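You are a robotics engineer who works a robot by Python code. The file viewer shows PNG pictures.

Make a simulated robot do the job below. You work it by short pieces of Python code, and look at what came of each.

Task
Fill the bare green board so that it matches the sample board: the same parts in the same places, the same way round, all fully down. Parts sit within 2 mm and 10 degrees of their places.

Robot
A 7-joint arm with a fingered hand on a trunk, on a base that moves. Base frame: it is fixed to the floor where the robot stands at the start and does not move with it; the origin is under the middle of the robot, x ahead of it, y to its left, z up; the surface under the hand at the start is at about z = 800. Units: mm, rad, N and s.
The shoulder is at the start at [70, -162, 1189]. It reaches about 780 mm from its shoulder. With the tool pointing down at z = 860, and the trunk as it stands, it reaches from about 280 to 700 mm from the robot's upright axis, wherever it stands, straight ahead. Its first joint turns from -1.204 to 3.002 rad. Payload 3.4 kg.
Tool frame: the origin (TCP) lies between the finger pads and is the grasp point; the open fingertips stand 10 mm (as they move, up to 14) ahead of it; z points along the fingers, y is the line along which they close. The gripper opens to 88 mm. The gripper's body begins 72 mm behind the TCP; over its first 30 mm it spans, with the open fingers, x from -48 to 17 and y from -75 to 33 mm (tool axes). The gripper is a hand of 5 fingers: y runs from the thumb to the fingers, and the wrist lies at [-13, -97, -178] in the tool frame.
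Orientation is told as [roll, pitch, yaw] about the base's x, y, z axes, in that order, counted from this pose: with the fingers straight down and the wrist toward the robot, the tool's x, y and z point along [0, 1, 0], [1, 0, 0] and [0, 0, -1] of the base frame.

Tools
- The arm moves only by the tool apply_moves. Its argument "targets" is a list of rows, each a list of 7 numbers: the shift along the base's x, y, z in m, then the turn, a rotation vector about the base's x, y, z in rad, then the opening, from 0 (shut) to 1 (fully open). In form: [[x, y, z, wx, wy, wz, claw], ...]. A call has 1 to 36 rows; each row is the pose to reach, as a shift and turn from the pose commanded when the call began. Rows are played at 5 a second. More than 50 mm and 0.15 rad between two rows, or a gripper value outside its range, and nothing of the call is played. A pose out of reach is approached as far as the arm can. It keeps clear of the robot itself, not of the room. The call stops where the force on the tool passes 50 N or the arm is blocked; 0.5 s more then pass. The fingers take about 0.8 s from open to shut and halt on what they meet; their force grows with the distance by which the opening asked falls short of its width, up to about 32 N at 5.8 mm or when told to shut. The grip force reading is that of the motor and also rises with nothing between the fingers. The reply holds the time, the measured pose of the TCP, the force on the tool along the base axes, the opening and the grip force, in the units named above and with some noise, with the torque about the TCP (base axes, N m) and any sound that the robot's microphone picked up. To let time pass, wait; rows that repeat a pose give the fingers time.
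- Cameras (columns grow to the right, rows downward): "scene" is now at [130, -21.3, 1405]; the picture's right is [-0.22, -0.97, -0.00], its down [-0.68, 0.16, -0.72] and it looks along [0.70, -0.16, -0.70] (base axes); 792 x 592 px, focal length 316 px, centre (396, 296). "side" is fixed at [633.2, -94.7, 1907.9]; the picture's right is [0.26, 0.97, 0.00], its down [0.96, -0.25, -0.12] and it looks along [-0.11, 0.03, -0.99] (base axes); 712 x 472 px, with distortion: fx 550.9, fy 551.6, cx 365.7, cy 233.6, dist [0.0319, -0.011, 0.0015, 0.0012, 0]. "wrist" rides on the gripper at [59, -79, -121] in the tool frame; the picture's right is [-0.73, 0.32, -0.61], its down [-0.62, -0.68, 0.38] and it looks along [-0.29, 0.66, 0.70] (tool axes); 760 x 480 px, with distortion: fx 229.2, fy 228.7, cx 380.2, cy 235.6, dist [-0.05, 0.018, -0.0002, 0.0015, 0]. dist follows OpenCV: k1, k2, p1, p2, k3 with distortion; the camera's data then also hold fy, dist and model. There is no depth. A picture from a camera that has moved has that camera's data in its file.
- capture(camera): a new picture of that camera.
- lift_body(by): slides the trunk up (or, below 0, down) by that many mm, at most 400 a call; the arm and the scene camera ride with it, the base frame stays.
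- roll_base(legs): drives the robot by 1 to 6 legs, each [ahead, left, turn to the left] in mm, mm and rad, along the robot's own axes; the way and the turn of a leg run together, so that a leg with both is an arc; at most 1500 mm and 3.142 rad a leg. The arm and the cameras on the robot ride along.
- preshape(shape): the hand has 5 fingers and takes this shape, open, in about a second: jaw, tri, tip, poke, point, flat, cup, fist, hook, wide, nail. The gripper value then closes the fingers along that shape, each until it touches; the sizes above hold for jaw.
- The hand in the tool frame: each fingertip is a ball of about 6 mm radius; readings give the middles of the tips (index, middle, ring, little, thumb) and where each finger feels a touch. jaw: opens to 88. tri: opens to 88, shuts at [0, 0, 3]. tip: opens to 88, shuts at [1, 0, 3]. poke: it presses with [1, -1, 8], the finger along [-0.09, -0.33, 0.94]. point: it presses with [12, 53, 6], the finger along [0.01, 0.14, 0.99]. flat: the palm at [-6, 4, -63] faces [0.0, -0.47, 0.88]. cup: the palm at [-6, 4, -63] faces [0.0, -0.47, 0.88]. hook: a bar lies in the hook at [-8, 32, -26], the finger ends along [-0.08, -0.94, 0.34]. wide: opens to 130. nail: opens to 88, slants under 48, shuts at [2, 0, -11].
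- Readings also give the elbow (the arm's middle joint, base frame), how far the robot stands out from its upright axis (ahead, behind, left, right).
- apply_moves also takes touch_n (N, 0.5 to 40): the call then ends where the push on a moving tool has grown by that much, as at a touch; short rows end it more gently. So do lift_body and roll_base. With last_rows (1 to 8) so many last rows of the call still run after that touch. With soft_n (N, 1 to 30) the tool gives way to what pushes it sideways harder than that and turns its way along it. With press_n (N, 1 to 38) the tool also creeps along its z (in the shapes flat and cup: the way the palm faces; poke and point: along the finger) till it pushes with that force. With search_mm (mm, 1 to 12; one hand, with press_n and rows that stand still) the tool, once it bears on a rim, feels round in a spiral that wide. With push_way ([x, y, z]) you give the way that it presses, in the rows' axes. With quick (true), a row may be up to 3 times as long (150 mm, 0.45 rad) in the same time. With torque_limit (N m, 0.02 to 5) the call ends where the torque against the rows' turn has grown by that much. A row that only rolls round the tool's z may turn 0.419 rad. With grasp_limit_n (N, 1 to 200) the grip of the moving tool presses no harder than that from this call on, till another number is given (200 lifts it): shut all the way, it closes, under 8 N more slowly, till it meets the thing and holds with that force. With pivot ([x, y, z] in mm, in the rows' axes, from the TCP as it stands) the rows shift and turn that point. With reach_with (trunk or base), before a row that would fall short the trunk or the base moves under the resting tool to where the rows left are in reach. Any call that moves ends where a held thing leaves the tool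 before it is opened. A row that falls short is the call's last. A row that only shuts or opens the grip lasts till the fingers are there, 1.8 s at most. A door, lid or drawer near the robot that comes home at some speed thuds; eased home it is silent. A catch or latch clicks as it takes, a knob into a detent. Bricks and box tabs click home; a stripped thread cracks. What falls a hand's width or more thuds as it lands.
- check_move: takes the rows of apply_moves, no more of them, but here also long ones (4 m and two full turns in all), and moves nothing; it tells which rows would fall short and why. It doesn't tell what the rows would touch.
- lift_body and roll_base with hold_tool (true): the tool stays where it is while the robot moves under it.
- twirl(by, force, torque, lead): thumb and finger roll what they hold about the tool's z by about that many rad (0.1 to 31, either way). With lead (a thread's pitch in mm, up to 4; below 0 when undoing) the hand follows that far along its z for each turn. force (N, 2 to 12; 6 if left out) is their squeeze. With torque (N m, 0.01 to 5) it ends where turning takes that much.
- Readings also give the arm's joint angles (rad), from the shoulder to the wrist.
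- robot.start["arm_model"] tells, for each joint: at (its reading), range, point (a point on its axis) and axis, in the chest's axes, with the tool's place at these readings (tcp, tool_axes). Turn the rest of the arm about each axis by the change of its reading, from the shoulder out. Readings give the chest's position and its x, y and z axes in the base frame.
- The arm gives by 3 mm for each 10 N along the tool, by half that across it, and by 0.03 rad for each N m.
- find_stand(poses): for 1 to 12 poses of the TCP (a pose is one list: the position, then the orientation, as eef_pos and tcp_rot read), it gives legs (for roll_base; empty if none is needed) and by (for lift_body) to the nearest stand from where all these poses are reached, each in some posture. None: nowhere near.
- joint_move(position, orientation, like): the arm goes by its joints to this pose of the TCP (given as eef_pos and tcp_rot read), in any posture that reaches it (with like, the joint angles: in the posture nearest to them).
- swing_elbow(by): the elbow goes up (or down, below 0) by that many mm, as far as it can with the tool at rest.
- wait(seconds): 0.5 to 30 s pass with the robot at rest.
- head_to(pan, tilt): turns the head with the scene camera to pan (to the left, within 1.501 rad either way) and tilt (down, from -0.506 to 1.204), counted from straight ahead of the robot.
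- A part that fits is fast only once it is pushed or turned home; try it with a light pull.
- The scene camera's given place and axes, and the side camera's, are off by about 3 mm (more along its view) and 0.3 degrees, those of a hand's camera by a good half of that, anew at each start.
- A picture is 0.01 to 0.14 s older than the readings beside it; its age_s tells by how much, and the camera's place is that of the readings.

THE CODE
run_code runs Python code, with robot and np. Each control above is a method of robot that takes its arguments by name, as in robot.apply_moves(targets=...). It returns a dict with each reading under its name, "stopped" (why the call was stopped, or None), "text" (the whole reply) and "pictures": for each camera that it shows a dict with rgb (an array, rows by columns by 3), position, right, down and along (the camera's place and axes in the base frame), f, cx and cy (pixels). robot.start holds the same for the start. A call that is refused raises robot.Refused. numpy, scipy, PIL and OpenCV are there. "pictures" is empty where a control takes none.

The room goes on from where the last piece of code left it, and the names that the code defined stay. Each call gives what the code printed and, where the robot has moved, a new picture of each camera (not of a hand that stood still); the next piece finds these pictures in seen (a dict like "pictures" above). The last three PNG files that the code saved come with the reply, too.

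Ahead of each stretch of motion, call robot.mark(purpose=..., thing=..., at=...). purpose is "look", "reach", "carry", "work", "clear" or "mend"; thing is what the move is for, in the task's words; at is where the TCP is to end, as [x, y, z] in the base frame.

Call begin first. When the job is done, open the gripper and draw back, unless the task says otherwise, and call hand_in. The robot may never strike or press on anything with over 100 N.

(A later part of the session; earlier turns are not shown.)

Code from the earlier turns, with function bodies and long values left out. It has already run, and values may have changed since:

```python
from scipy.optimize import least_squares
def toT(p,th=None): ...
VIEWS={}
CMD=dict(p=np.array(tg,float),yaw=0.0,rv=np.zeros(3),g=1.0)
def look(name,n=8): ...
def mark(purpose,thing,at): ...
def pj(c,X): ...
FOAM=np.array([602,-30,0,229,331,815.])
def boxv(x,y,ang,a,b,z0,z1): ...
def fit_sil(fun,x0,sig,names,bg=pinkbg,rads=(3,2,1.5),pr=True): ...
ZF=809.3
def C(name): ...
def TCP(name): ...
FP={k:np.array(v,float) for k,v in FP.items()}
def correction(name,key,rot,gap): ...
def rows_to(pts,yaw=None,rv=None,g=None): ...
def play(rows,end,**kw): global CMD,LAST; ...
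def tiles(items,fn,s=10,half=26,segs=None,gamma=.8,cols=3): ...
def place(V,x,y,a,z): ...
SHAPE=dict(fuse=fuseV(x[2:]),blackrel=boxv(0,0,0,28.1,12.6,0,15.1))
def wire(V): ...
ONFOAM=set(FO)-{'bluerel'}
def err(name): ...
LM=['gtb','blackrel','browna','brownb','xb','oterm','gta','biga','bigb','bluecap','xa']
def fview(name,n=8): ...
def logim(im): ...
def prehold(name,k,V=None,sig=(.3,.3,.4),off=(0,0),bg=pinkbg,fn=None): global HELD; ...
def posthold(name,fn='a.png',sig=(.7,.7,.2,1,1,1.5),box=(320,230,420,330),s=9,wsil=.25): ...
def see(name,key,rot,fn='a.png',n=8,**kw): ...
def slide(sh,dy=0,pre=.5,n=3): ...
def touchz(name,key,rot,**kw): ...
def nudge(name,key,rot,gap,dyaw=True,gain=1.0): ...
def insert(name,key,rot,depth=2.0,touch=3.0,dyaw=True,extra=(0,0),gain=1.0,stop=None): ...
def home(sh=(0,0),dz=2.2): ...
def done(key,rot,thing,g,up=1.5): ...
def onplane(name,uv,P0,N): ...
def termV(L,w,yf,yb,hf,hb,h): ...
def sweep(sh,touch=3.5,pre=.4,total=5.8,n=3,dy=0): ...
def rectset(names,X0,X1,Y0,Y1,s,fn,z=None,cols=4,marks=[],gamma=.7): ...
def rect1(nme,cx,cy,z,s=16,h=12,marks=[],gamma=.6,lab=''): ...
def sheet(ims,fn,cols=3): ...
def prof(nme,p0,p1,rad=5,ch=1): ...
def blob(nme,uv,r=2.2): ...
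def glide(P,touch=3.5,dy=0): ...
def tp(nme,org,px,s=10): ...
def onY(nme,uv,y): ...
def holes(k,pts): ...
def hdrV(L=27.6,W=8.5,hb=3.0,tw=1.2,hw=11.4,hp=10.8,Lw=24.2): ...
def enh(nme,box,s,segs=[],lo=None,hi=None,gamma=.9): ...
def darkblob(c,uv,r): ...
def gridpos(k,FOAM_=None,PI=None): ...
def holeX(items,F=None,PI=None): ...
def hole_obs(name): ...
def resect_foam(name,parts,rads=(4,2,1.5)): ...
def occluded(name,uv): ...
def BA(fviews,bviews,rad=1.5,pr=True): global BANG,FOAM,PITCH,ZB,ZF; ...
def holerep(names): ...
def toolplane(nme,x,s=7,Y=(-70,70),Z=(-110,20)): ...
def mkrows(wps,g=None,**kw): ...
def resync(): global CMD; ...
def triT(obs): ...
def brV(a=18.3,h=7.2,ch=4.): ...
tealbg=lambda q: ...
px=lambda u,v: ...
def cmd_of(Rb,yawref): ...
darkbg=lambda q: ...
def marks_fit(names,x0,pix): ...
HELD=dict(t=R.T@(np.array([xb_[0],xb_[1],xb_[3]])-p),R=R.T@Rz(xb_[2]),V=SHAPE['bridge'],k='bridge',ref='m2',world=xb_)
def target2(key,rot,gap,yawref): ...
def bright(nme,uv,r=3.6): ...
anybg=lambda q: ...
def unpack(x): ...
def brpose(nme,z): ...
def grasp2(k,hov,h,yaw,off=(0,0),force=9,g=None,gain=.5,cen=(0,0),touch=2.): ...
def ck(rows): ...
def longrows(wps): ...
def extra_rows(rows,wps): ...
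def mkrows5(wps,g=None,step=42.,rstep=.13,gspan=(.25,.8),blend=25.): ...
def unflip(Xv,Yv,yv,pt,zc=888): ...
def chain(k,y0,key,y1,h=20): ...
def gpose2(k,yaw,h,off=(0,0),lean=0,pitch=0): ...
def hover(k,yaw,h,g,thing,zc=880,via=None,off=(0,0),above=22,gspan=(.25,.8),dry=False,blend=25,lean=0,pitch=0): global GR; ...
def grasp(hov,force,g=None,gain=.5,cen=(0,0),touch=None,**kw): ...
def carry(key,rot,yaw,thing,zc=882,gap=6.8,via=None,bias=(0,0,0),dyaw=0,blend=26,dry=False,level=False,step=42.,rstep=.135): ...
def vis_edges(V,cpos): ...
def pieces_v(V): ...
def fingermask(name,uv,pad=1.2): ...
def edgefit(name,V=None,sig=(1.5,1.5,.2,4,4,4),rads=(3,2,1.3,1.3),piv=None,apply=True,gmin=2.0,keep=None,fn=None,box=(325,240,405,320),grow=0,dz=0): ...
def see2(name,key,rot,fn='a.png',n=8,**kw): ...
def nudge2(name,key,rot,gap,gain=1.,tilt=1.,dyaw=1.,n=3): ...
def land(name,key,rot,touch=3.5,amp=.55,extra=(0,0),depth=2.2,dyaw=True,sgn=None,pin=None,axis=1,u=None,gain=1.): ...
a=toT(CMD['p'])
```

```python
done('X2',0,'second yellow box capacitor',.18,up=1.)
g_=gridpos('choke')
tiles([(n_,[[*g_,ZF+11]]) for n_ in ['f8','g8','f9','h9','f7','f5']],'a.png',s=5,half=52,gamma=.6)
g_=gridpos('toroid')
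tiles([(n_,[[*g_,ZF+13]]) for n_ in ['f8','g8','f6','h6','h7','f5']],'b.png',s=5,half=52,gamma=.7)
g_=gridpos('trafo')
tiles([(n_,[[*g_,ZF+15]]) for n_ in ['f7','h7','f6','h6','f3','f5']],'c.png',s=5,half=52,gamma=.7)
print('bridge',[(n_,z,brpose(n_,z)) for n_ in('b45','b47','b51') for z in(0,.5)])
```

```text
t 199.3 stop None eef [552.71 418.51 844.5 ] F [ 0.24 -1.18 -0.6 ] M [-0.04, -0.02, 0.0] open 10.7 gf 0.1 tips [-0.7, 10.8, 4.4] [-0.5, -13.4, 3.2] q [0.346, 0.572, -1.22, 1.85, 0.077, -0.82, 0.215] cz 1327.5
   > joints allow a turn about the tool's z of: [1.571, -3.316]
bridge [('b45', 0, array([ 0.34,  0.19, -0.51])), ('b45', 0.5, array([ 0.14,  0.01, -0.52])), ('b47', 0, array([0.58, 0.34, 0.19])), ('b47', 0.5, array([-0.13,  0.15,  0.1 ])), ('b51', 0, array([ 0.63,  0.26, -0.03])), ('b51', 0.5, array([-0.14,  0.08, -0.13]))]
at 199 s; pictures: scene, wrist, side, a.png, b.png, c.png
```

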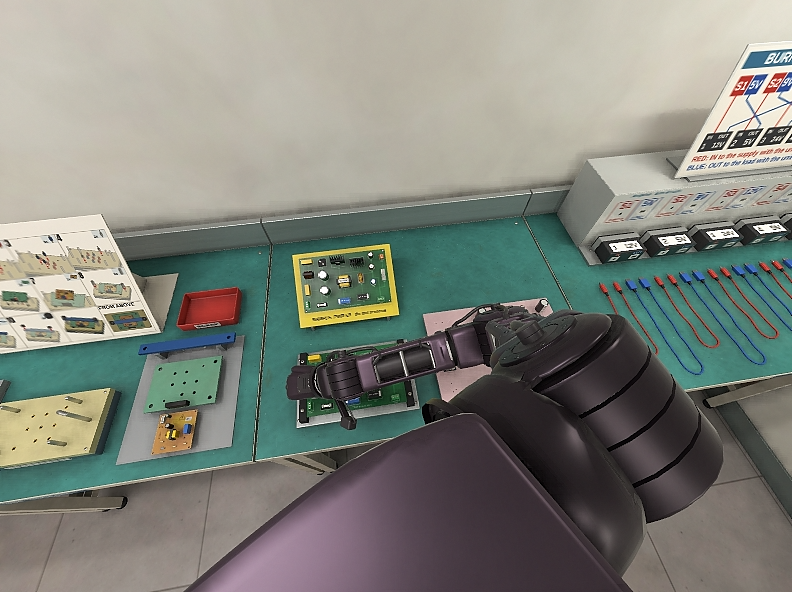

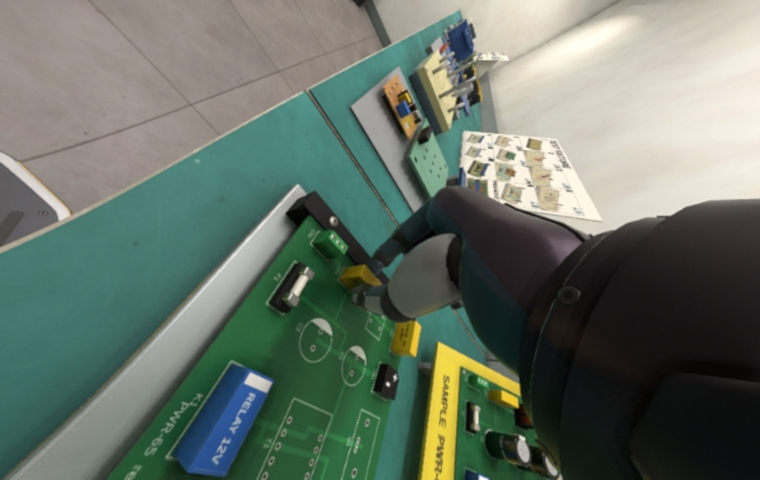

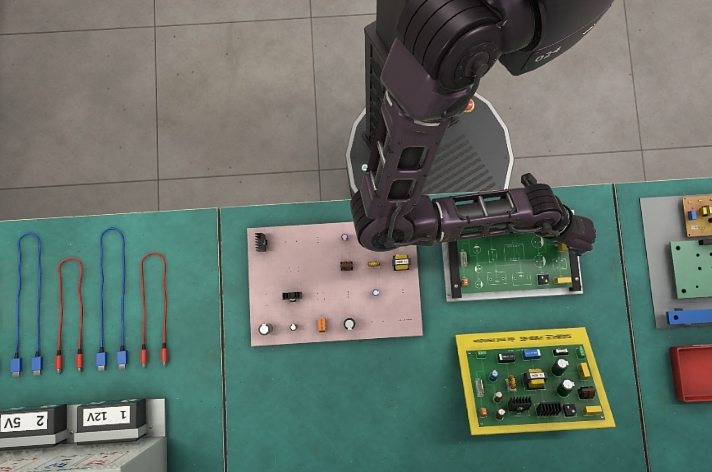

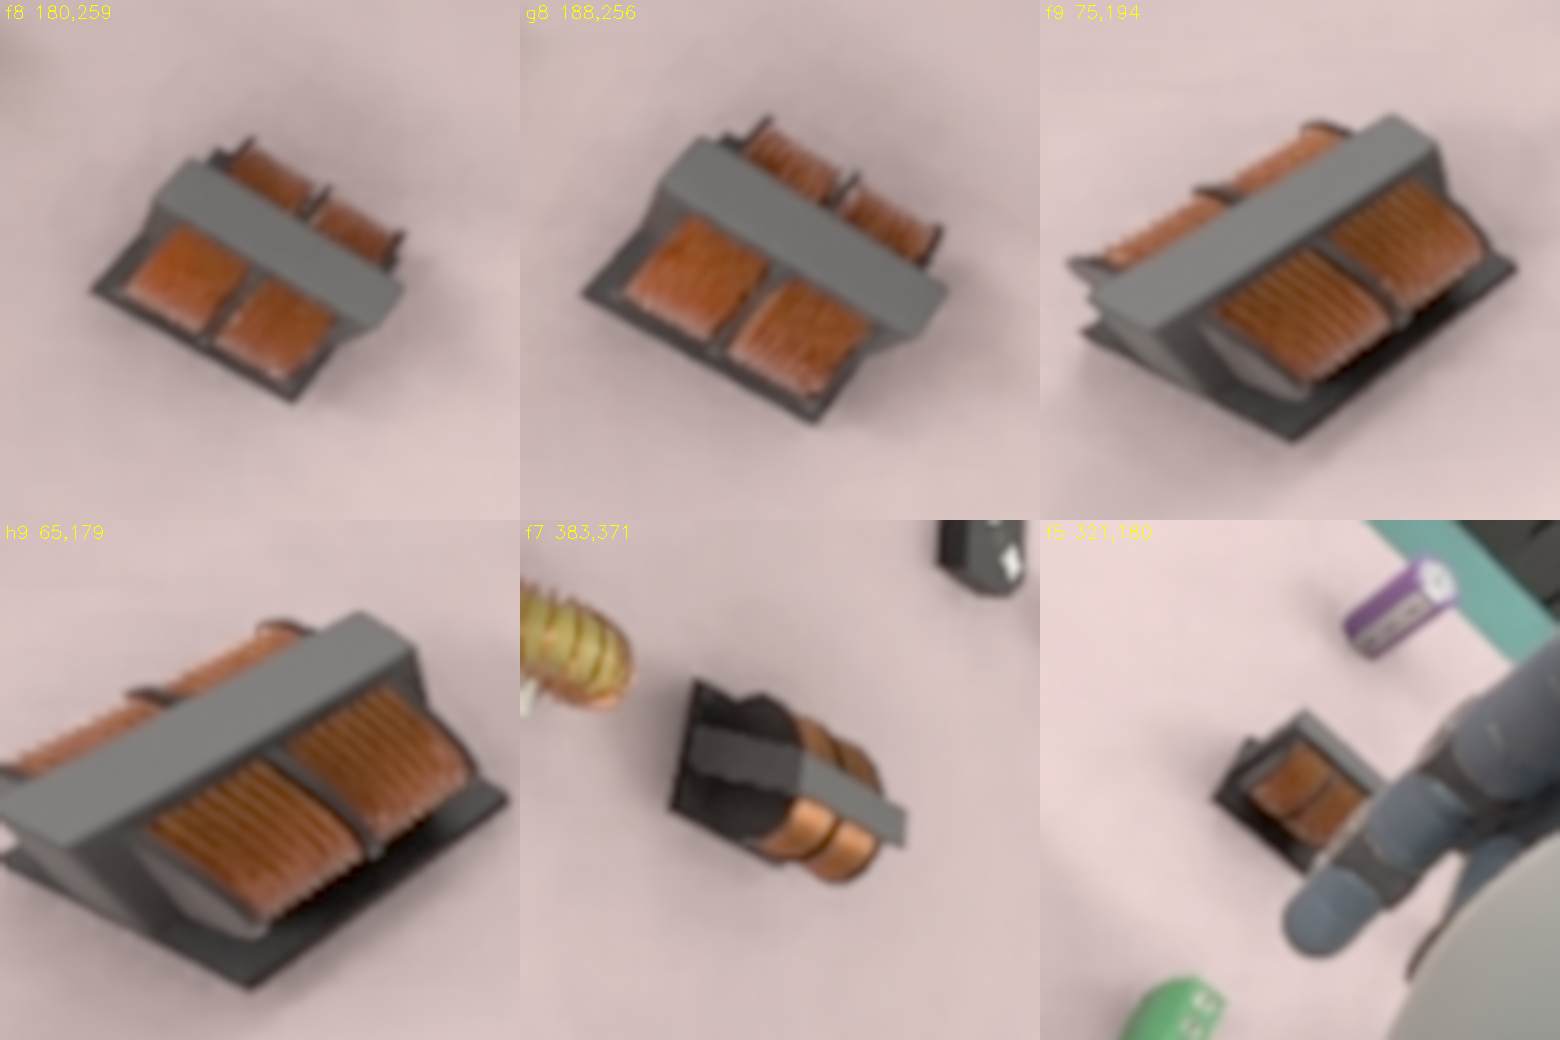

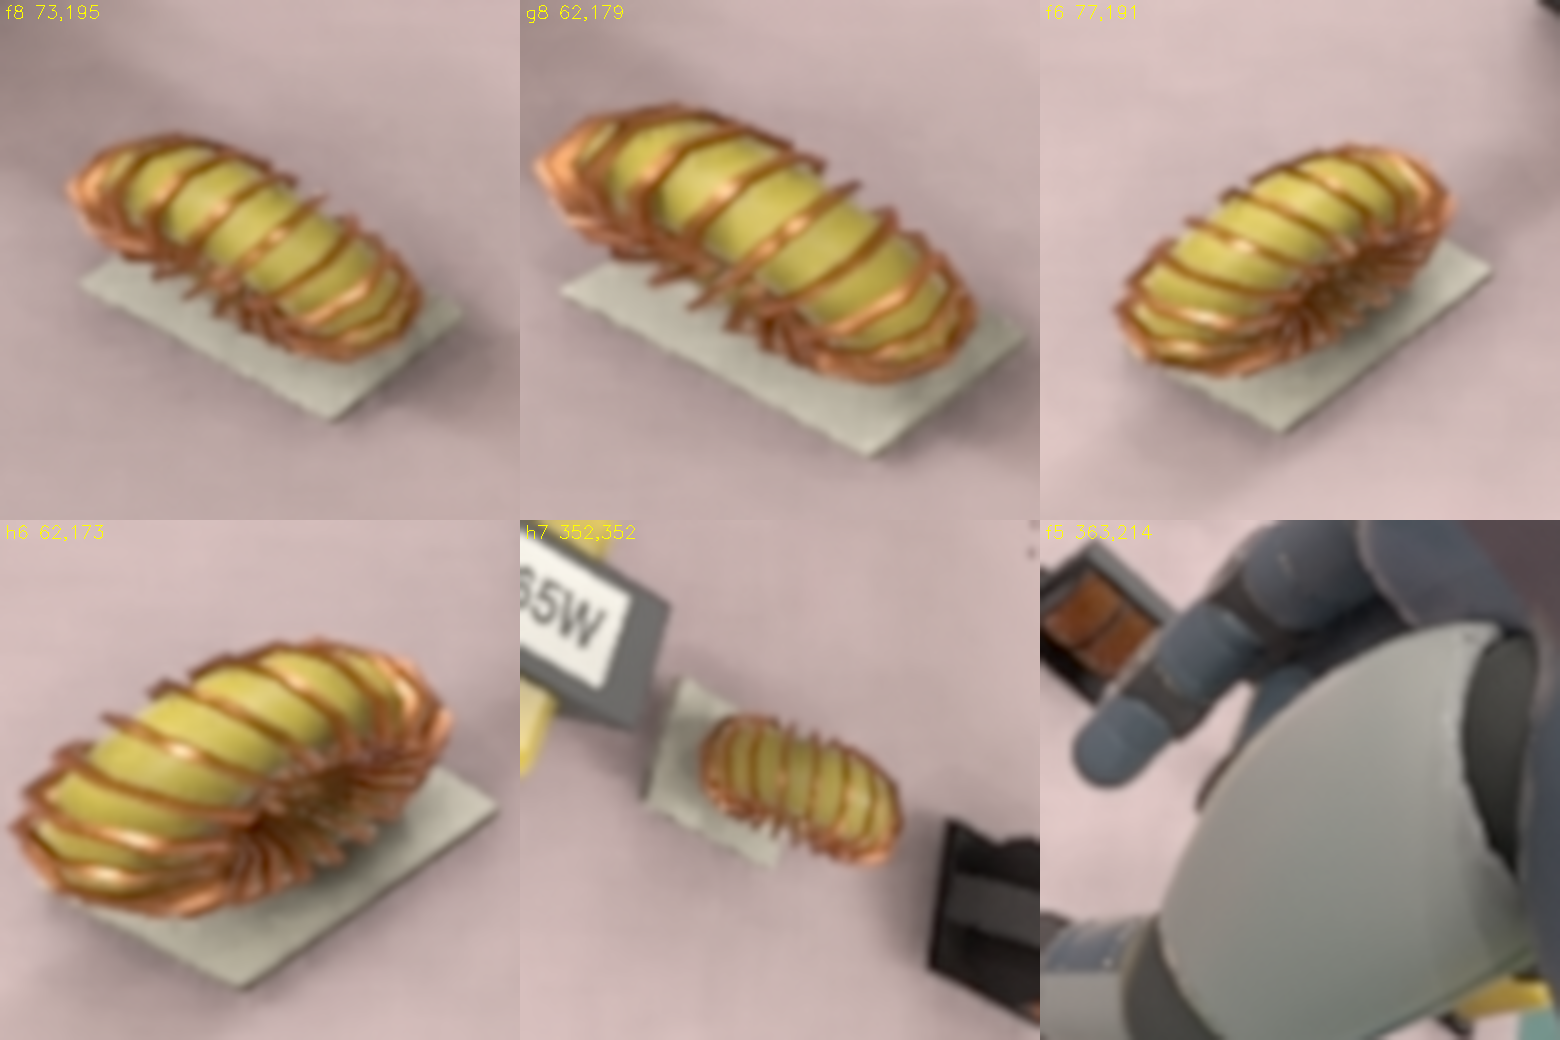

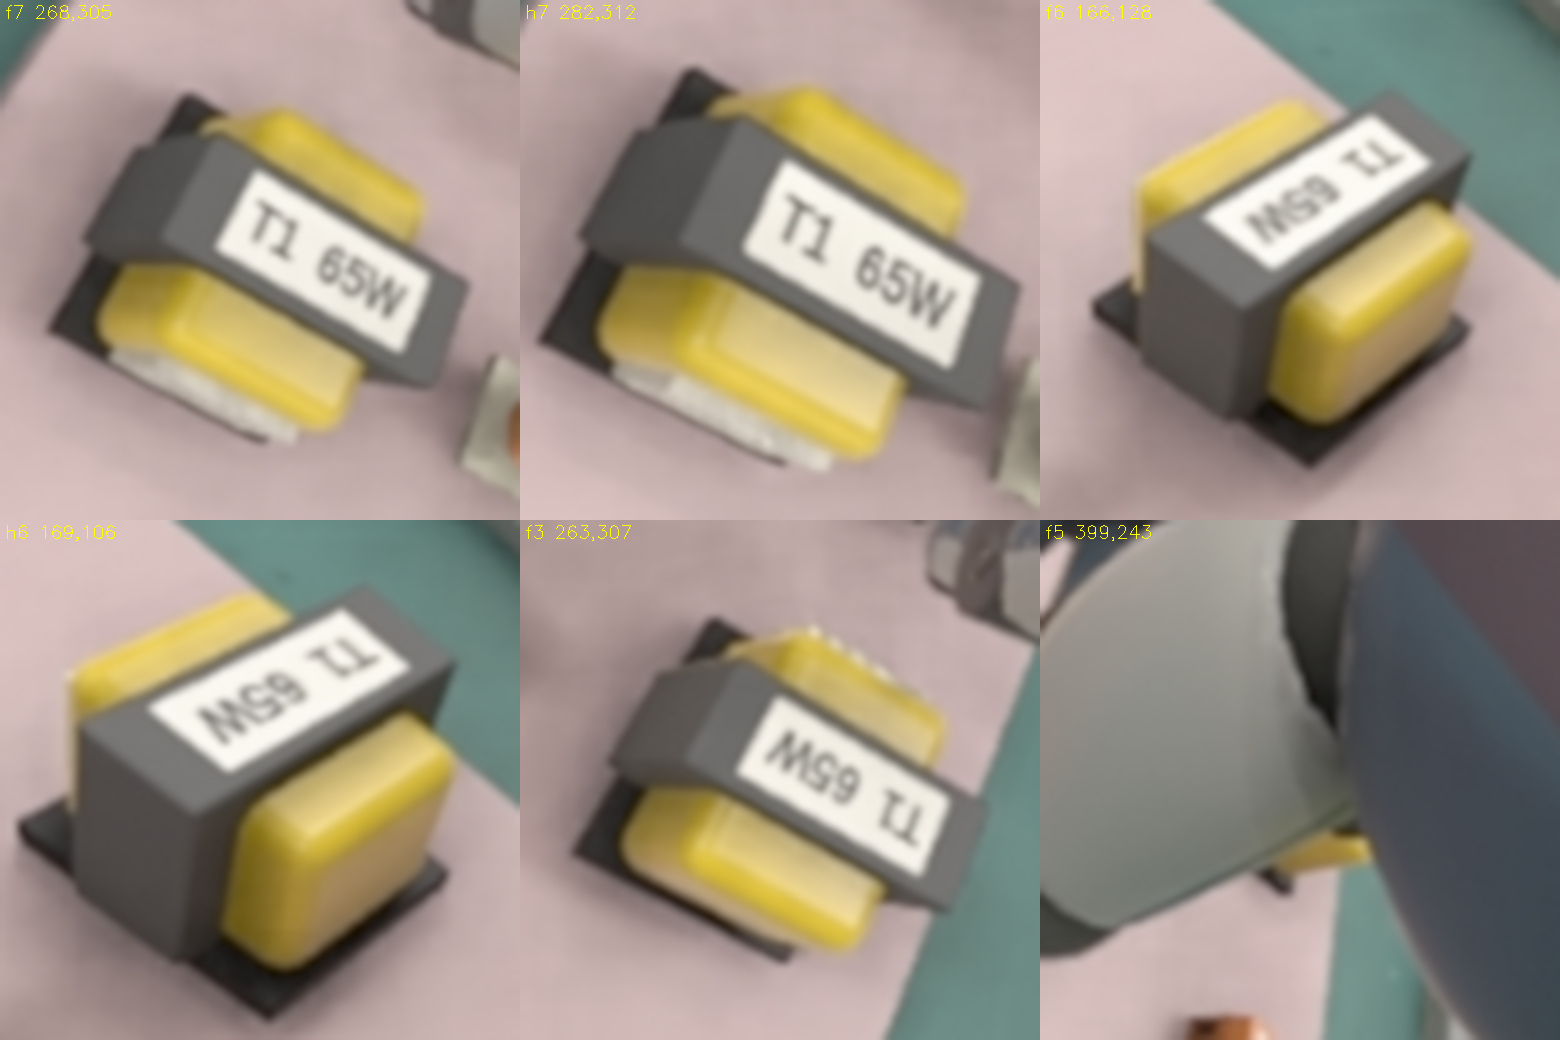

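```python
def cornerfit(k,fun,x0,sig,obs):
    "obs: (view,origin,tile px,corner fn index)"
    g=gridpos(k);x0=np.array(x0,float)
    def res(x):
        P=fun(x);return np.concatenate([(pj(C(n_),place(P[[i]],*g,FOAM[2],ZF))[0]-tp(n_,o,p,5))/.4 for n_,o,p,i in obs]+[(x-x0)/sig])
    s=least_squares(res,x0,loss='soft_l1');print(k,s.x,'res px',np.abs(s.fun[:2*len(obs)]*.4).reshape(-1,2).max(1).round(1));return s.x
# box corner order: 0..3 bottom (-,-),(+,-),(+,+),(-,+); 4..7 top
def chokeV(x):return np.vstack([boxv(0,0,0,x[0],x[1],x[5],x[2]),boxv(0,0,0,x[3],x[4],0,x[5])])
o8,og,o9,oh,o7=(180,259),(188,256),(75,194),(65,179),(383,371)
ob=[('f8',o8,(192,157),6),('f8',o8,(156,197),7),('f8',o8,(365,331),4),('f8',o8,(405,288),5),('f8',o8,(90,290),15),('f8',o8,(294,404),12),
    ('g8',og,(183,136),6),('g8',og,(141,183),7),('g8',og,(388,337),4),('g8',og,(429,288),5),('g8',og,(61,293),15),('g8',og,(296,425),12),
    ('f9',o9,(50,297),4),('f9',o9,(112,329),5),('f9',o9,(398,143),6),('f9',o9,(352,112),7),('f9',o9,(253,444),9),('f9',o9,(480,269),10),
    ('h9',oh,(66,328),5),('h9',oh,(415,127),6),('h9',oh,(360,90),7),('h9',oh,(250,473),9),('h9',oh,(510,282),10),
    ('f7',o7,(283,230),6),('f7',o7,(279,272),7),('f7',o7,(385,328),4),('f7',o7,(389,290),5),('f7',o7,(175,158),10),('f7',o7,(149,290),11)]
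xc=cornerfit('choke',chokeV,[6,23,21,17,22,2],[2,2,3,2,2,1],ob)
def trV(x):return np.vstack([boxv(0,0,0,x[0],x[1],x[5],x[2]),boxv(0,0,0,x[3],x[4],0,x[5])])
p7,ph,p6,q6=(268,305),(282,312),(166,128),(169,106)
ob=[('f7',p7,(222,134),6),('f7',p7,(160,241),7),('f7',p7,(432,389),4),('f7',p7,(470,284),5),('f7',p7,(48,330),11),('f7',p7,(190,92),14),
    ('h7',ph,(222,117),6),('h7',ph,(160,240),7),('h7',ph,(463,410),4),('h7',ph,(502,286),5),('h7',ph,(19,342),11),('h7',ph,(174,66),14),
    ('f6',p6,(105,235),4),('f6',p6,(201,307),5),('f6',p6,(434,157),6),('f6',p6,(352,88),7),('f6',p6,(271,466),9),('f6',p6,(432,328),14),('f6',p6,(51,303),12),
    ('h6',q6,(78,208),4),('h6',q6,(192,296),5),('h6',q6,(459,143),6),('h6',q6,(364,63),7),('h6',q6,(269,502),9),('h6',q6,(449,353),14),('h6',q6,(17,302),12)]
xt=cornerfit('trafo',trV,[12,35,30,29,29,3],[2,2,3,2,3,1],ob)
t8,tg,t6,th,t7=(73,195),(62,179),(77,191),(62,173),(352,352)
ob=[('f8',t8,(79,285),7),('f8',t8,(331,423),4),('f8',t8,(463,315),5),('g8',tg,(39,292),7),('g8',tg,(350,458),4),('g8',tg,(508,338),5),('f6',t6,(241,433),5),('f6',t6,(453,272),6),('h6',th,(242,469),5),('h6',th,(498,285),6),('h7',t7,(164,155),6),('h7',t7,(124,280),7),('h7',t7,(253,349),4)]
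xo=cornerfit('toroid',lambda x:boxv(0,0,0,x[0],x[1],0,x[2]),[13,21,1.5],[2,2,1],ob)
gc,gt,go_=gridpos('choke'),gridpos('trafo'),gridpos('toroid')
def torV(R,r,zc,n=24):
    t=np.arange(n)*2*np.pi/n;u=np.arange(12)*2*np.pi/12
    return np.array([[r*np.sin(b),(R+r*np.cos(b))*np.cos(a),zc+(R+r*np.cos(b))*np.sin(a)] for a in t for b in u if np.cos(b)>-.1])
xr=fit_sil(lambda x:place(torV(*x),*go_,FOAM[2],ZF),[7.5,5,14],[1,1,2],['f8','g8','f6','h6','h7','f7','f9','h9']);print(xr)
tiles([('g8',[[*gc,ZF+11]]),('h9',[[*gc,ZF+11]]),('h7',[[*gt,ZF+15]]),('h6',[[*gt,ZF+15]]),('g8',[[*go_,ZF+13]]),('h6',[[*go_,ZF+13]])],'a.png',s=5,half=52,gamma=.7,
  segs=[wire(place(chokeV(xc),*gc,FOAM[2],ZF))]*2+[wire(place(trV(xt),*gt,FOAM[2],ZF))]*2+[wire(place(boxv(0,0,0,xo[0],xo[1],0,xo[2]),*go_,FOAM[2],ZF))+[place(np.array([[0,(xr[0]+xr[1])*np.cos(t),xr[2]+(xr[0]+xr[1])*np.sin(t)] for t in np.linspace(0,6.3,40)]),*go_,FOAM[2],ZF)]]*2)
```

```text
choke [ 4.57 23.32 23.54 17.39 23.53  2.23] res px [0.5 0.7 2.  0.2 0.2 0.3 0.4 0.7 1.  0.6 0.1 0.1 0.9 0.2 0.2 0.7 0.2 0.8 0.4 0.2 0.5 0.3 0.4 0.5 0.1 0.4 0.4 0.7 0.7]
trafo [11.24 35.22 30.58 29.37 29.23  3.29] res px [0.6 0.6 0.3 0.2 0.5 0.5 0.2 0.4 0.4 0.4 0.5 0.8 0.4 0.4 0.7 0.3 0.8 0.4 0.3 0.9 0.4 0.9 0.4 0.2 0.3 0.2]
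toroid [13.79 21.88  1.82] res px [0.5 0.1 0.4 0.2 0.3 0.3 0.4 0.4 0.7 0.3 0.8 0.7 0.3]
    f8:102/0.66 g8:131/0.54 f6:119/0.44 h6:140/0.42 h7:76/0.36 f7:73/0.25 f9:87/0.25 h9:97/0.28
[ 7.45  4.92 14.86]
at 199 s; pictures: a.png
```

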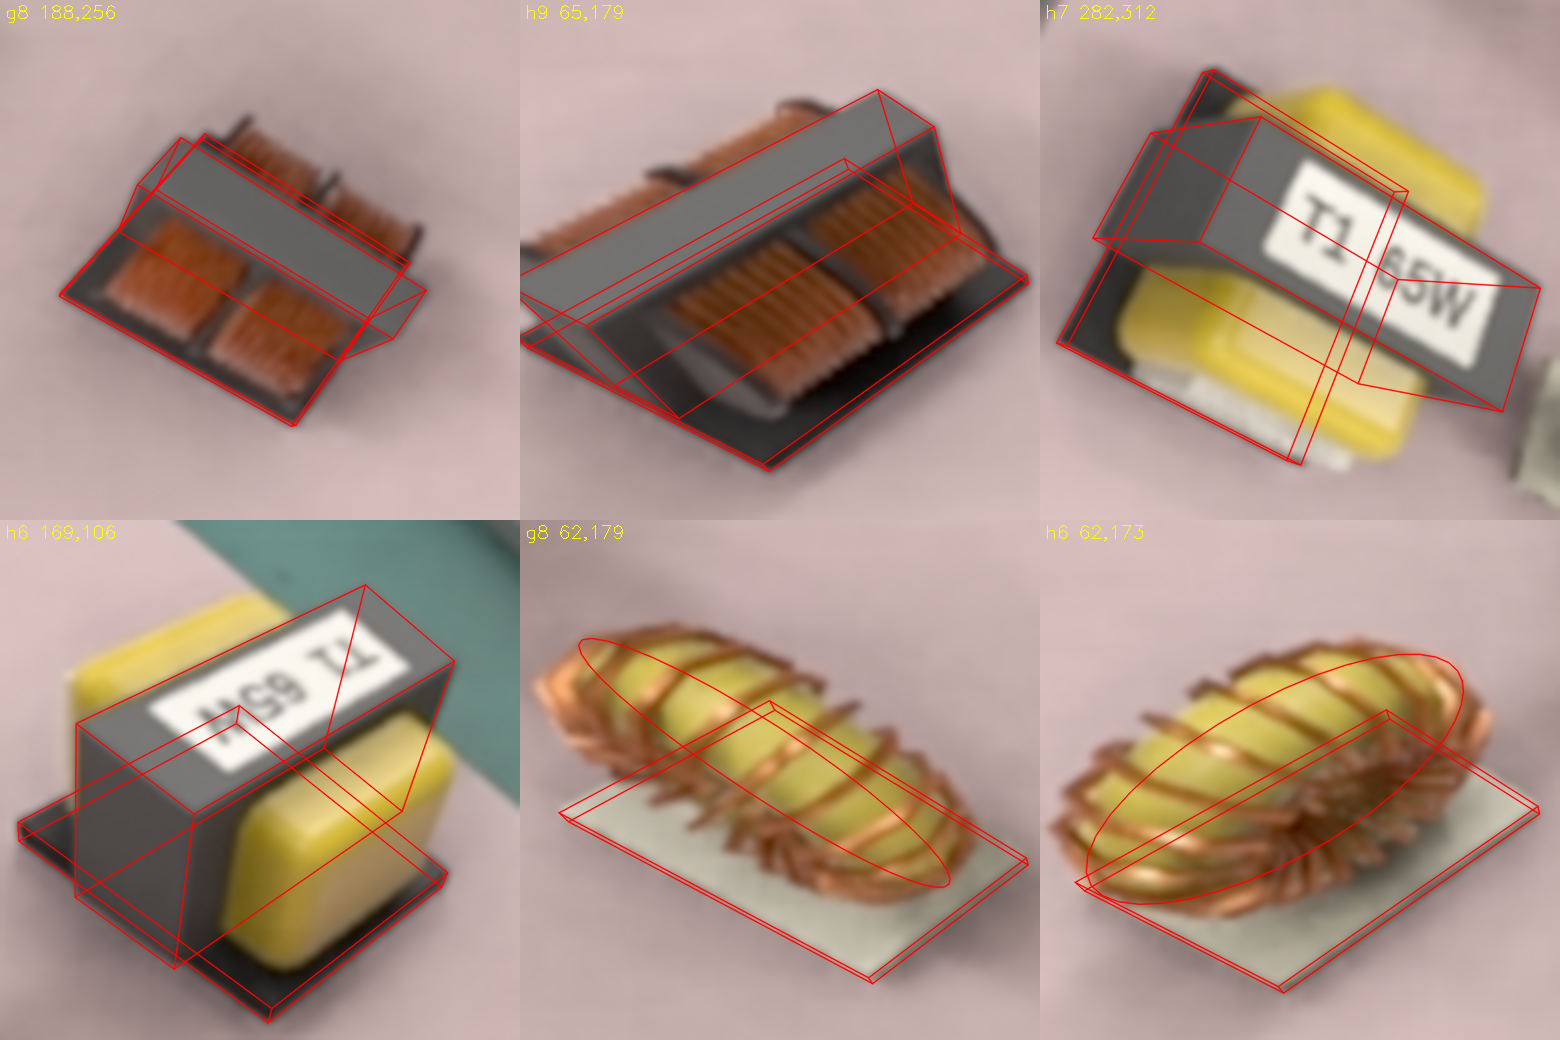

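```python
SHAPE['choke']=np.vstack([boxv(0,0,0,4.4,23.1,2.2,23.4),boxv(0,0,0,17.1,23.2,0,2.2),boxv(0,0,0,13,18,6,18.8)])
SHAPE['trafo']=np.vstack([boxv(0,0,0,11.1,35.05,3.2,30.5),boxv(0,0,0,29.1,29.,0,3.2),boxv(0,0,0,25,22,5,26.3)])
r=hover('choke',90,19.5,.36,'choke',zc=880,above=24)
if r:
    fview('f11');prehold('f11','choke',sig=(.03,.03,.05),fn='a.png')
```

```text
14 every row is in reach
t 203.1 stop None eef [568.19  -6.49 853.1 ] F [ 1.43 -0.53 -0.9 ] M [-0.02, -0.04, 0.0] open 31.2 gf 0.0 tips [-0.1, 20.9, 2.3] [0.7, -22.7, 1.8] q [0.719, 1.511, -2.047, 1.573, 0.201, 0.513, 0.396] cz 1327.4
   > joints allow a turn about the tool's z of: [1.92, -3.665]
f11 tcp [568.65  -6.82 852.27] [ 0.4  -0.06 90.  ] cmd [572.2   -6.55 854.03] 90.18792474200018
f11 d [ 0.61  1.06 -0.79 -0.05 -0.11  0.03] tcp [569.67  -7.65 852.98] edges 114 board 118 holes 15 0.18 sil 2 sd z 0.15
    f11:90/0.31
off grid [-0.02 -0.07 -0.  ]
at 203 s; pictures: scene, wrist, side, a.png
```

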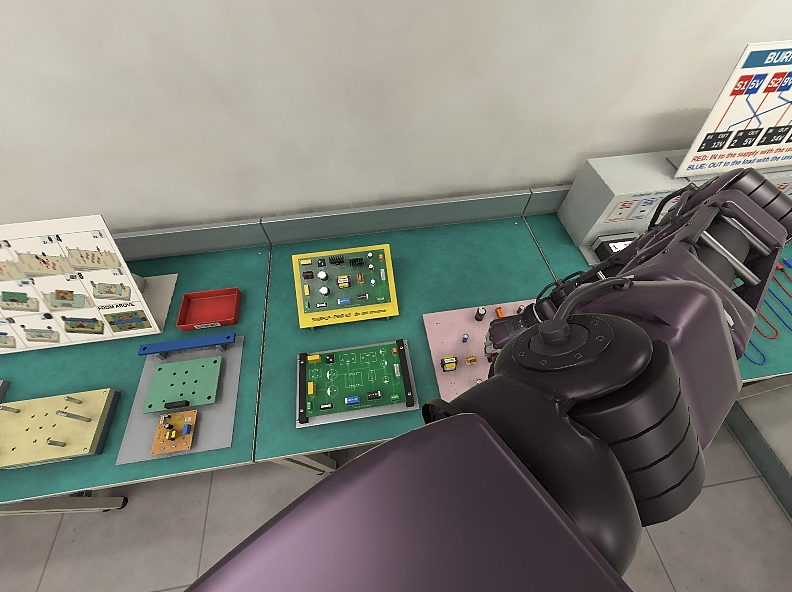

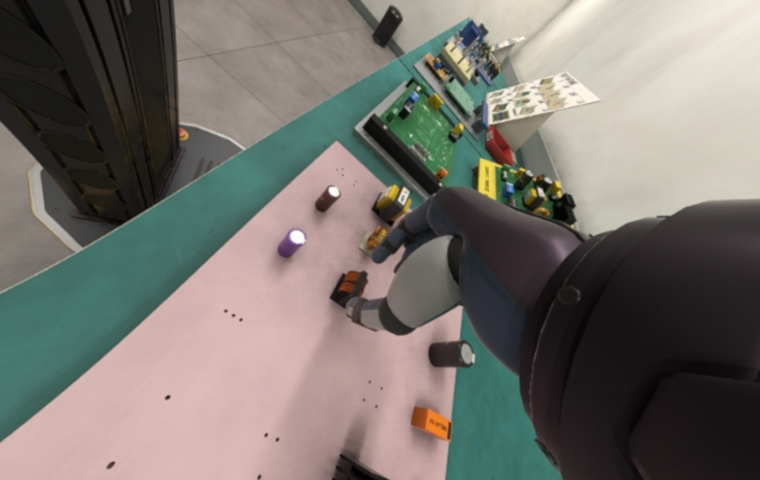

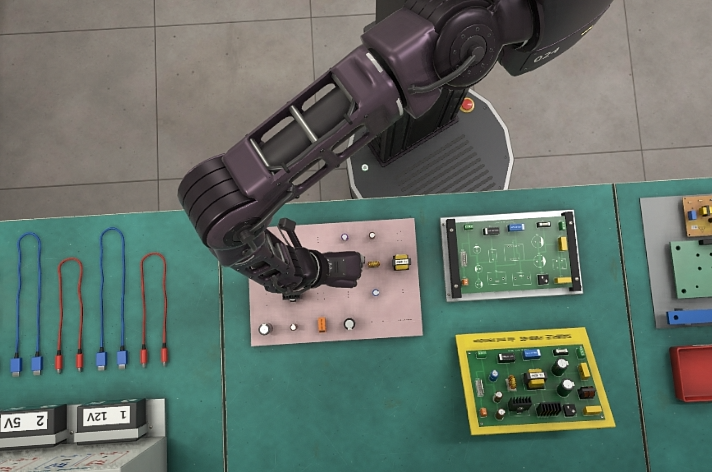

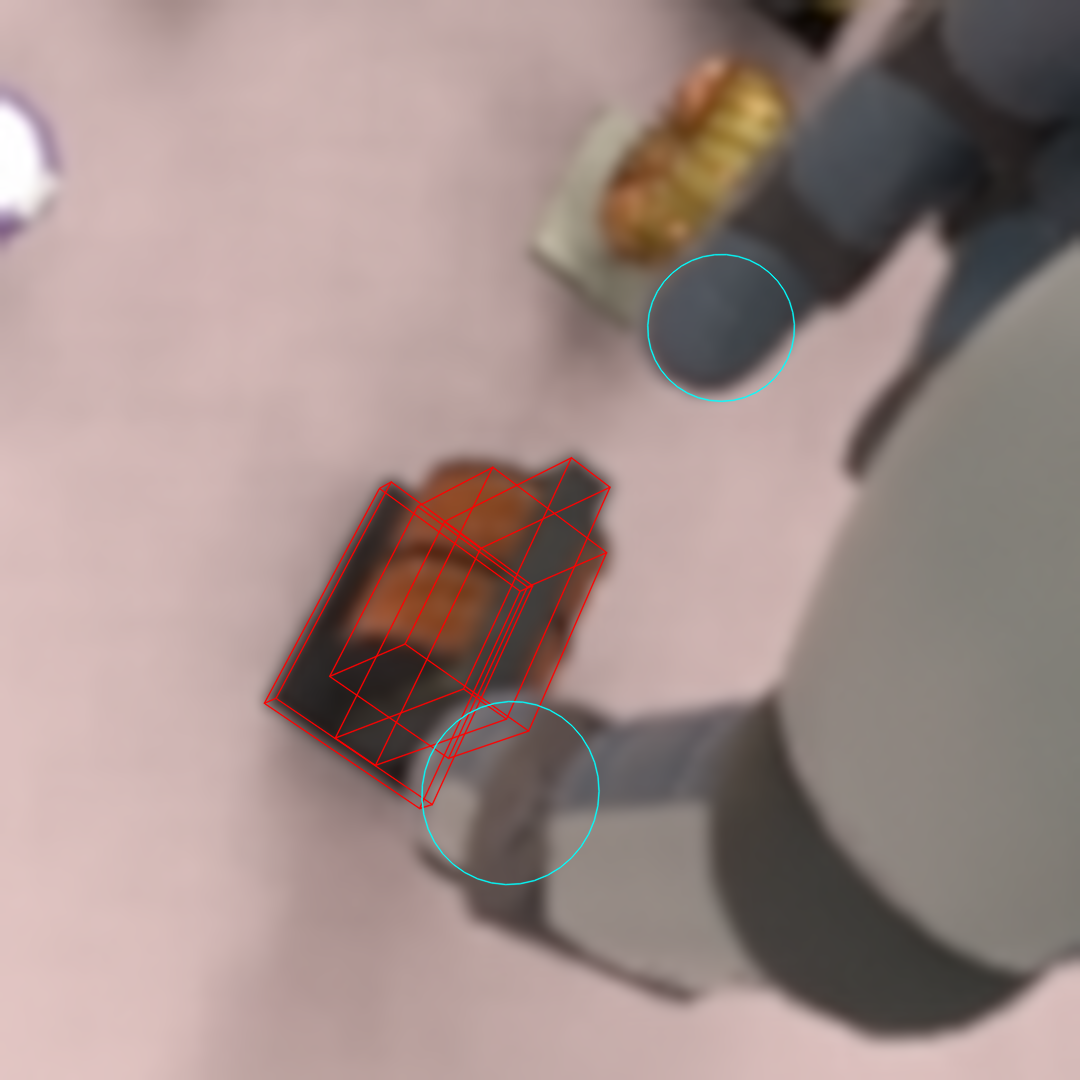

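```python
def descend(hov,g=None,gain=.75,cen=(0,0),touch=2.,above=1.5,**kw):
    G={**GR,**kw};GR.update(kw);T,rv=gpose2(G['k'],G['yaw'],G['h'],G['off'],G['lean'],G['pitch']);T[:2]+=HELD['world'][:2]-gridpos(G['k'])-cen;GR['T']=T.copy();e=err(hov);a=T-np.r_[gain,gain,.4,0]*e;a[2]+=above;print('hover err',e,'aim',a)
    rows,end=mkrows([a],g,step=5.5 if touch else 9,gspan=(0,.3),rv=rv)
    t=ck(rows)
    if 'every row' not in t:print(t);return None
    r=play(rows,end,**({'touch_n':touch} if touch else {}));return None if r['stopped'] else r
def close(name,force,gain=.8):
    d=(GR['T'][:3]-TCP(name)[0])*gain;print('last bit',d);a=toT(CMD['p']);rows,end=rows_to([a+d]);rows+=[rows[-1][:6]+[0.]];end['g']=0.
    return play(rows,end,grasp_limit_n=force)
def gview(name):
    c=look(name,6);resect_foam(name,[k for k in LM if k in ONFOAM]);return c
_hole_obs0=hole_obs
def hole_obs(name):
    if name[0]=='g' and name!='g1':
        VIEWS['f'+name[1:]+'0'*0+'']  # same index as its hover
        sv=VIEWS['f'+name[1:]];VIEWS['f'+name[1:]]=VIEWS[name]
        try:return _hole_obs0('f'+name[1:])
        finally:VIEWS['f'+name[1:]]=sv
    return _hole_obs0(name)
if descend('f11'):
    gview('g11');close('g11',8);fview('h11');posthold('h11',box=(310,230,410,330))
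```

```text
hover err [-2.53 -1.1  -1.05 -0.18] aim [574.08  -5.79 831.95  90.19]
t 204.9 stop None eef [569.62  -6.   831.2 ] F [-0.2   0.47 -0.1 ] M [0.0, -0.01, 0.0] open 31.2 gf 0.1 tips [-0.1, 20.9, 2.3] [0.7, -22.7, 1.8] q [0.661, 1.436, -2.037, 1.492, 0.302, 0.534, 0.314] cz 1327.4
   > joints allow a turn about the tool's z of: [1.92, -3.665]
g11 tcp [570.6   -4.43 831.18] [ 0.4   0.01 90.  ] cmd [574.08  -5.79 831.95] 90.18792474200018
g11 d [-1.26  1.03 -1.69 -0.01 -0.14  0.03] tcp [570.11  -6.5  831.43] edges 101 board 109 holes 16 0.18 sil 2 sd z 0.13
last bit [ 1.66 -0.09 -1.12]
t 206.0 stop None eef [571.74  -5.88 830.5 ] F [ 0.41 -0.02  0.1 ] M [0.05, 0.0, 0.04] open 20.9 gf 7.7 tips [0.7, 15.0, 3.0] [0.0, -16.7, 2.4] q [0.663, 1.431, -2.037, 1.48, 0.298, 0.539, 0.321] cz 1327.4
   > touch: [[1.2, 11.1, 3.6], -, -, -, [-0.4, -11.6, 1.6]]
   > joints allow a turn about the tool's z of: [1.92, -3.665]
h11 tcp [571.43  -6.48 831.19] [ 0.43  0.05 89.91] cmd [575.74  -5.89 830.83] 90.18792474200018
h11 d [-0.43  0.92  0.81 -0.1  -0.15  0.11] tcp [572.12  -6.36 830.34] edges 100 board 109 holes 15 0.17 sil 2 sd z 0.13
h11 track [-0.27 -0.14  0.04 -0.5  -0.22  0.11] sd [0.1  0.14 0.19 0.43 0.31 0.42] res 0.048 base shift [-0.33 -0.01  0.04]
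in tool [-0.18  0.3  19.86]
at 206 s; pictures: scene, wrist, side, a.png
```

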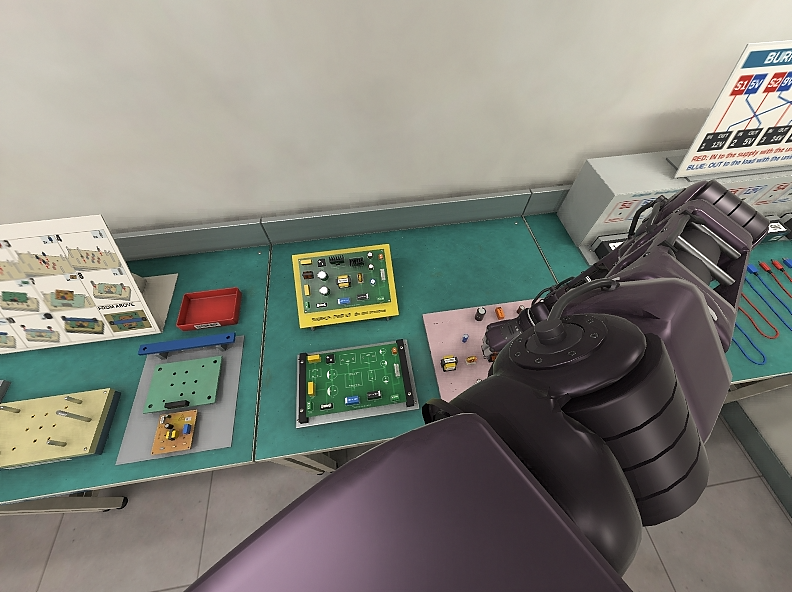

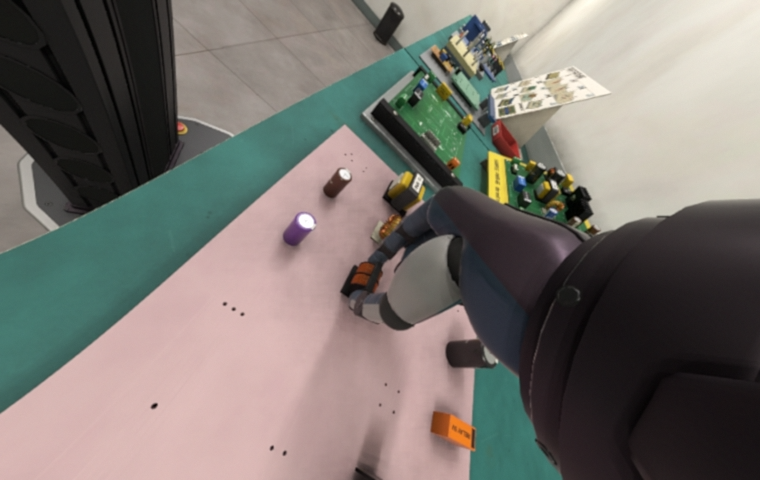

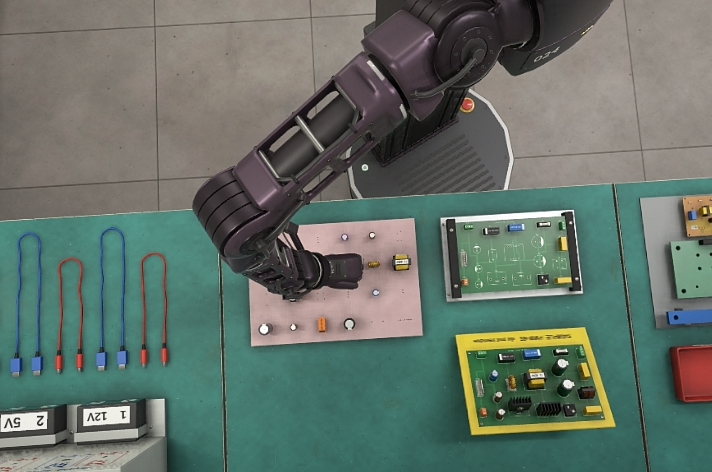

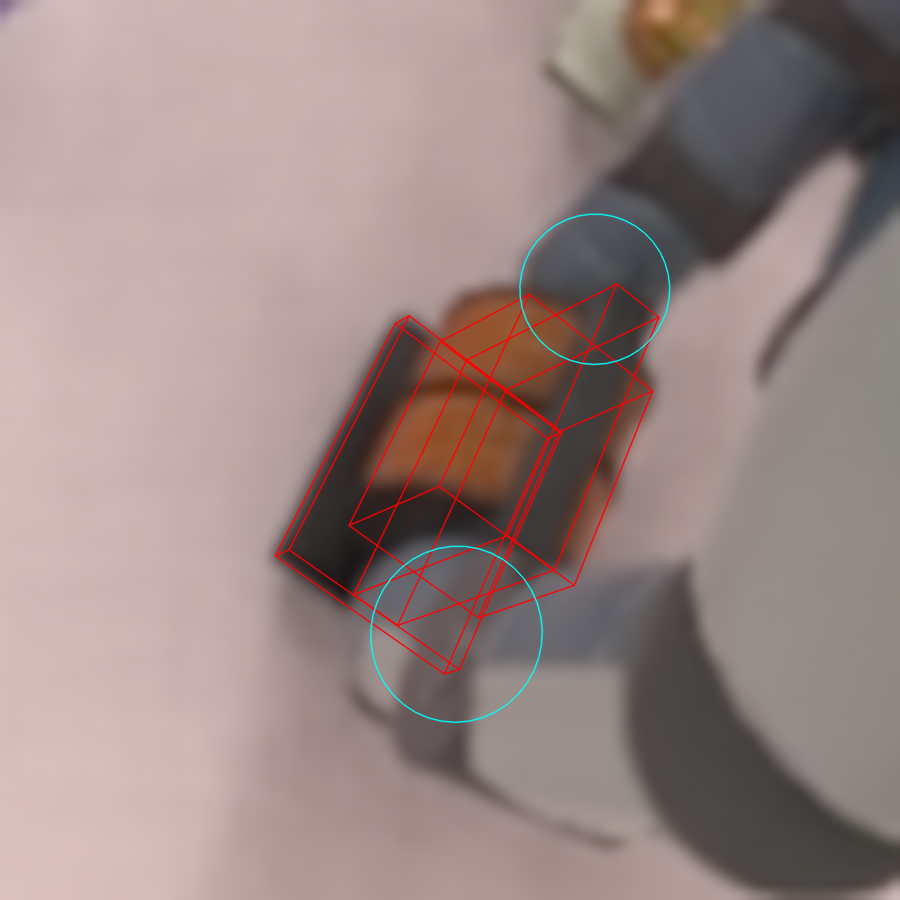

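```python
r=carry('CH',0,90,'choke',gap=7,zc=888)
if r and not r['stopped']: see('b52','CH',0,wsil=.3)
```

```text
17 every row is in reach lean [-0.41  0.5  -0.  ]
t 210.1 stop None eef [589.52 412.41 851.3 ] F [ 0.67 -0.27  0.2 ] M [0.01, 0.0, -0.03] open 20.0 gf 8.2 tips [0.7, 15.0, 3.0] [0.0, -16.7, 2.4] q [1.299, 0.487, -2.356, 1.667, 0.01, -0.274, 1.422] cz 1328.1
   > touch: [[1.1, 12.4, 3.1], -, -, -, [-0.4, -11.0, 1.4]]
   > joints allow a turn about the tool's z of: [2.269, -5.236]
b52 tcp [591.2  411.43 851.12] [ 0.9   0.27 90.15] cmd [592.81 410.37 851.09] 90.07415739214366
b52 d [-0.73 -1.43  0.83 -0.03  0.03 -0.11] n 130 med 0.048 tcp [589.86 412.73 850.61]
b52 track [-0.48  0.22  0.03 -0.91  0.38  0.04] sd [0.14 0.2  0.24 0.7  0.65 0.83] res 0.084 base shift [-0.38  0.47  0.02]
b52 base off [-2.75  2.88  6.49] turn needed (deg) [-1.08 -0.87  0.03]
arm err [-2.95  2.36 -0.48  0.03]
at 210 s; pictures: scene, wrist, side, a.png
```

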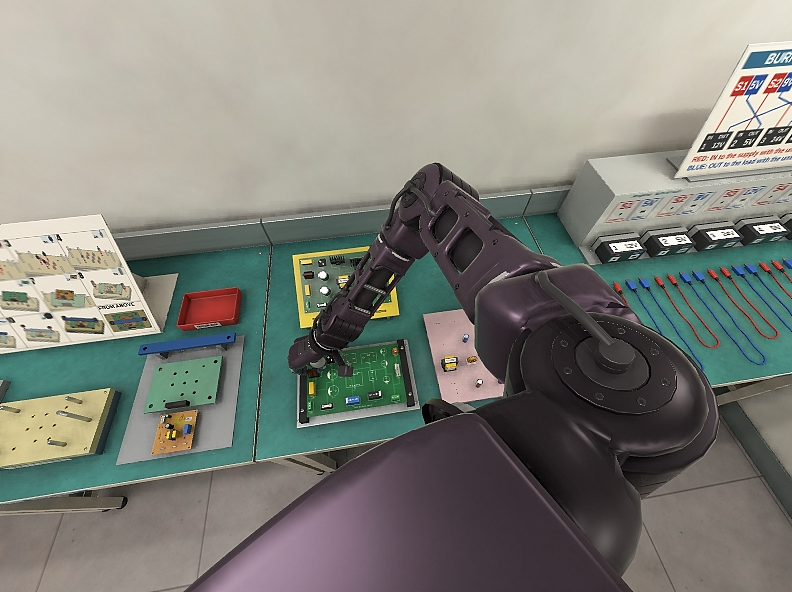

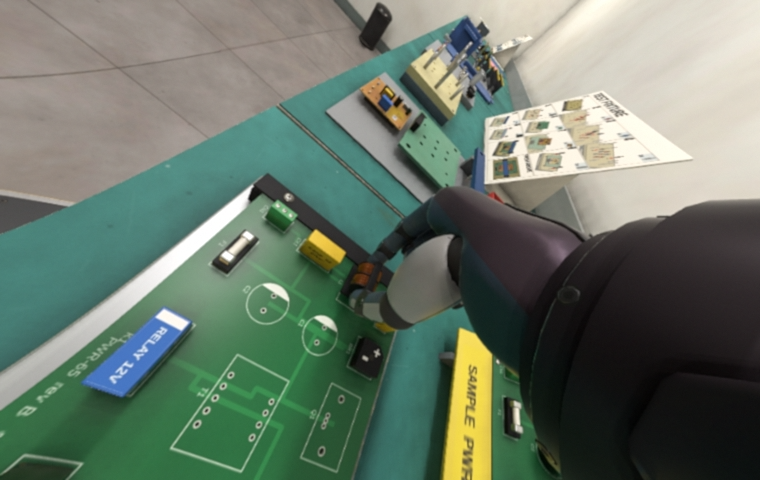

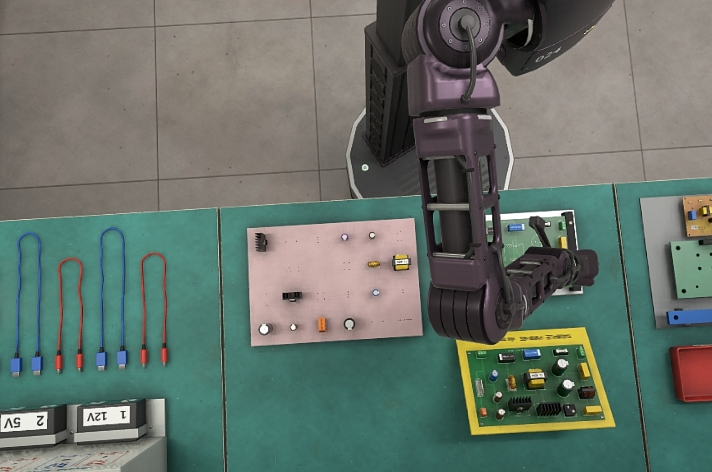

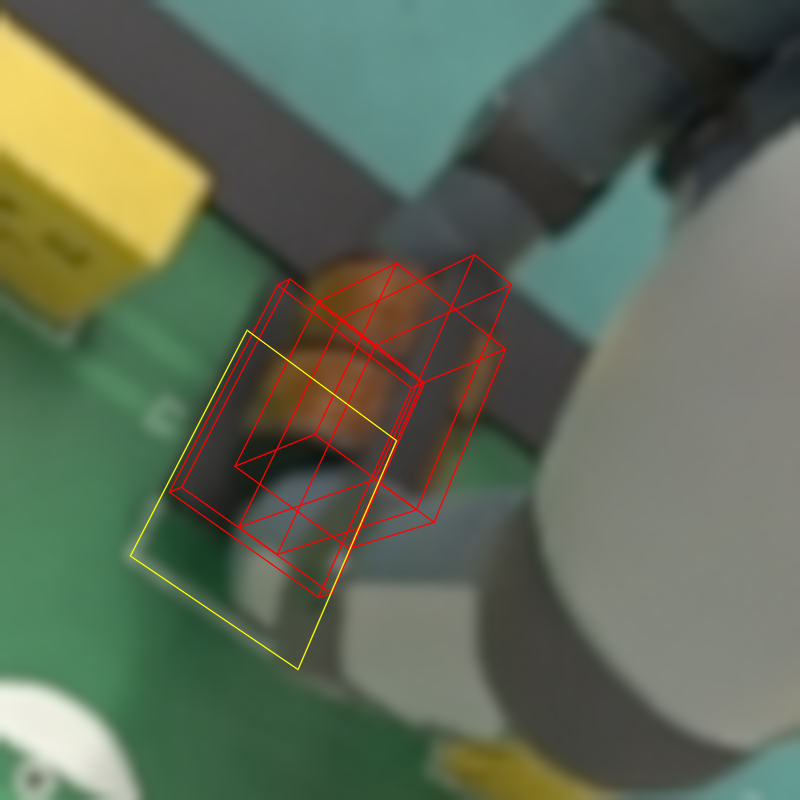

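```python
kp=lambda P,X:(X[:,2]<.1)|((np.abs(X[:,0])<2.3)&(X[:,2]>23))
HELD['t']=HELD['t0'].copy();HELD['R']=HELD['R0'].copy()
edgefit('h11',keep=kp,sig=(.5,.5,.1,1,1,1),apply=False,fn='b.png',rads=(1.5,1.2))
edgefit('b52',keep=kp,sig=(1,1,.2,3,4,3),fn='a.png',rads=(2.5,2,1.3,1.3),gmin=1.5);correction('b52','CH',0,0)
sheet([enh(n_,(334,252,394,304),11,lo=10,hi=120,gamma=.8) for n_ in('h11','b52')],'c.png',2)
```

```text
h11 edgefit [ 0.14 -0.47  0.    0.29  1.63 -0.07] sd [0.1  0.19 0.1  0.9  0.42 0.58] n 68 med 0.09 base shift [ 0.59 -0.55  0.01]
b52 edgefit [ 0.43 -0.57  0.    0.94  2.07 -0.7 ] sd [0.12 0.36 0.2  2.38 0.43 1.16] n 77 med 0.13 base shift [ 0.99 -0.83  0.  ]
b52 base off [-4.11  1.58  6.54] turn needed (deg) [ 0.76 -2.56 -0.72]
at 210 s; pictures: b.png, a.png, c.png
```

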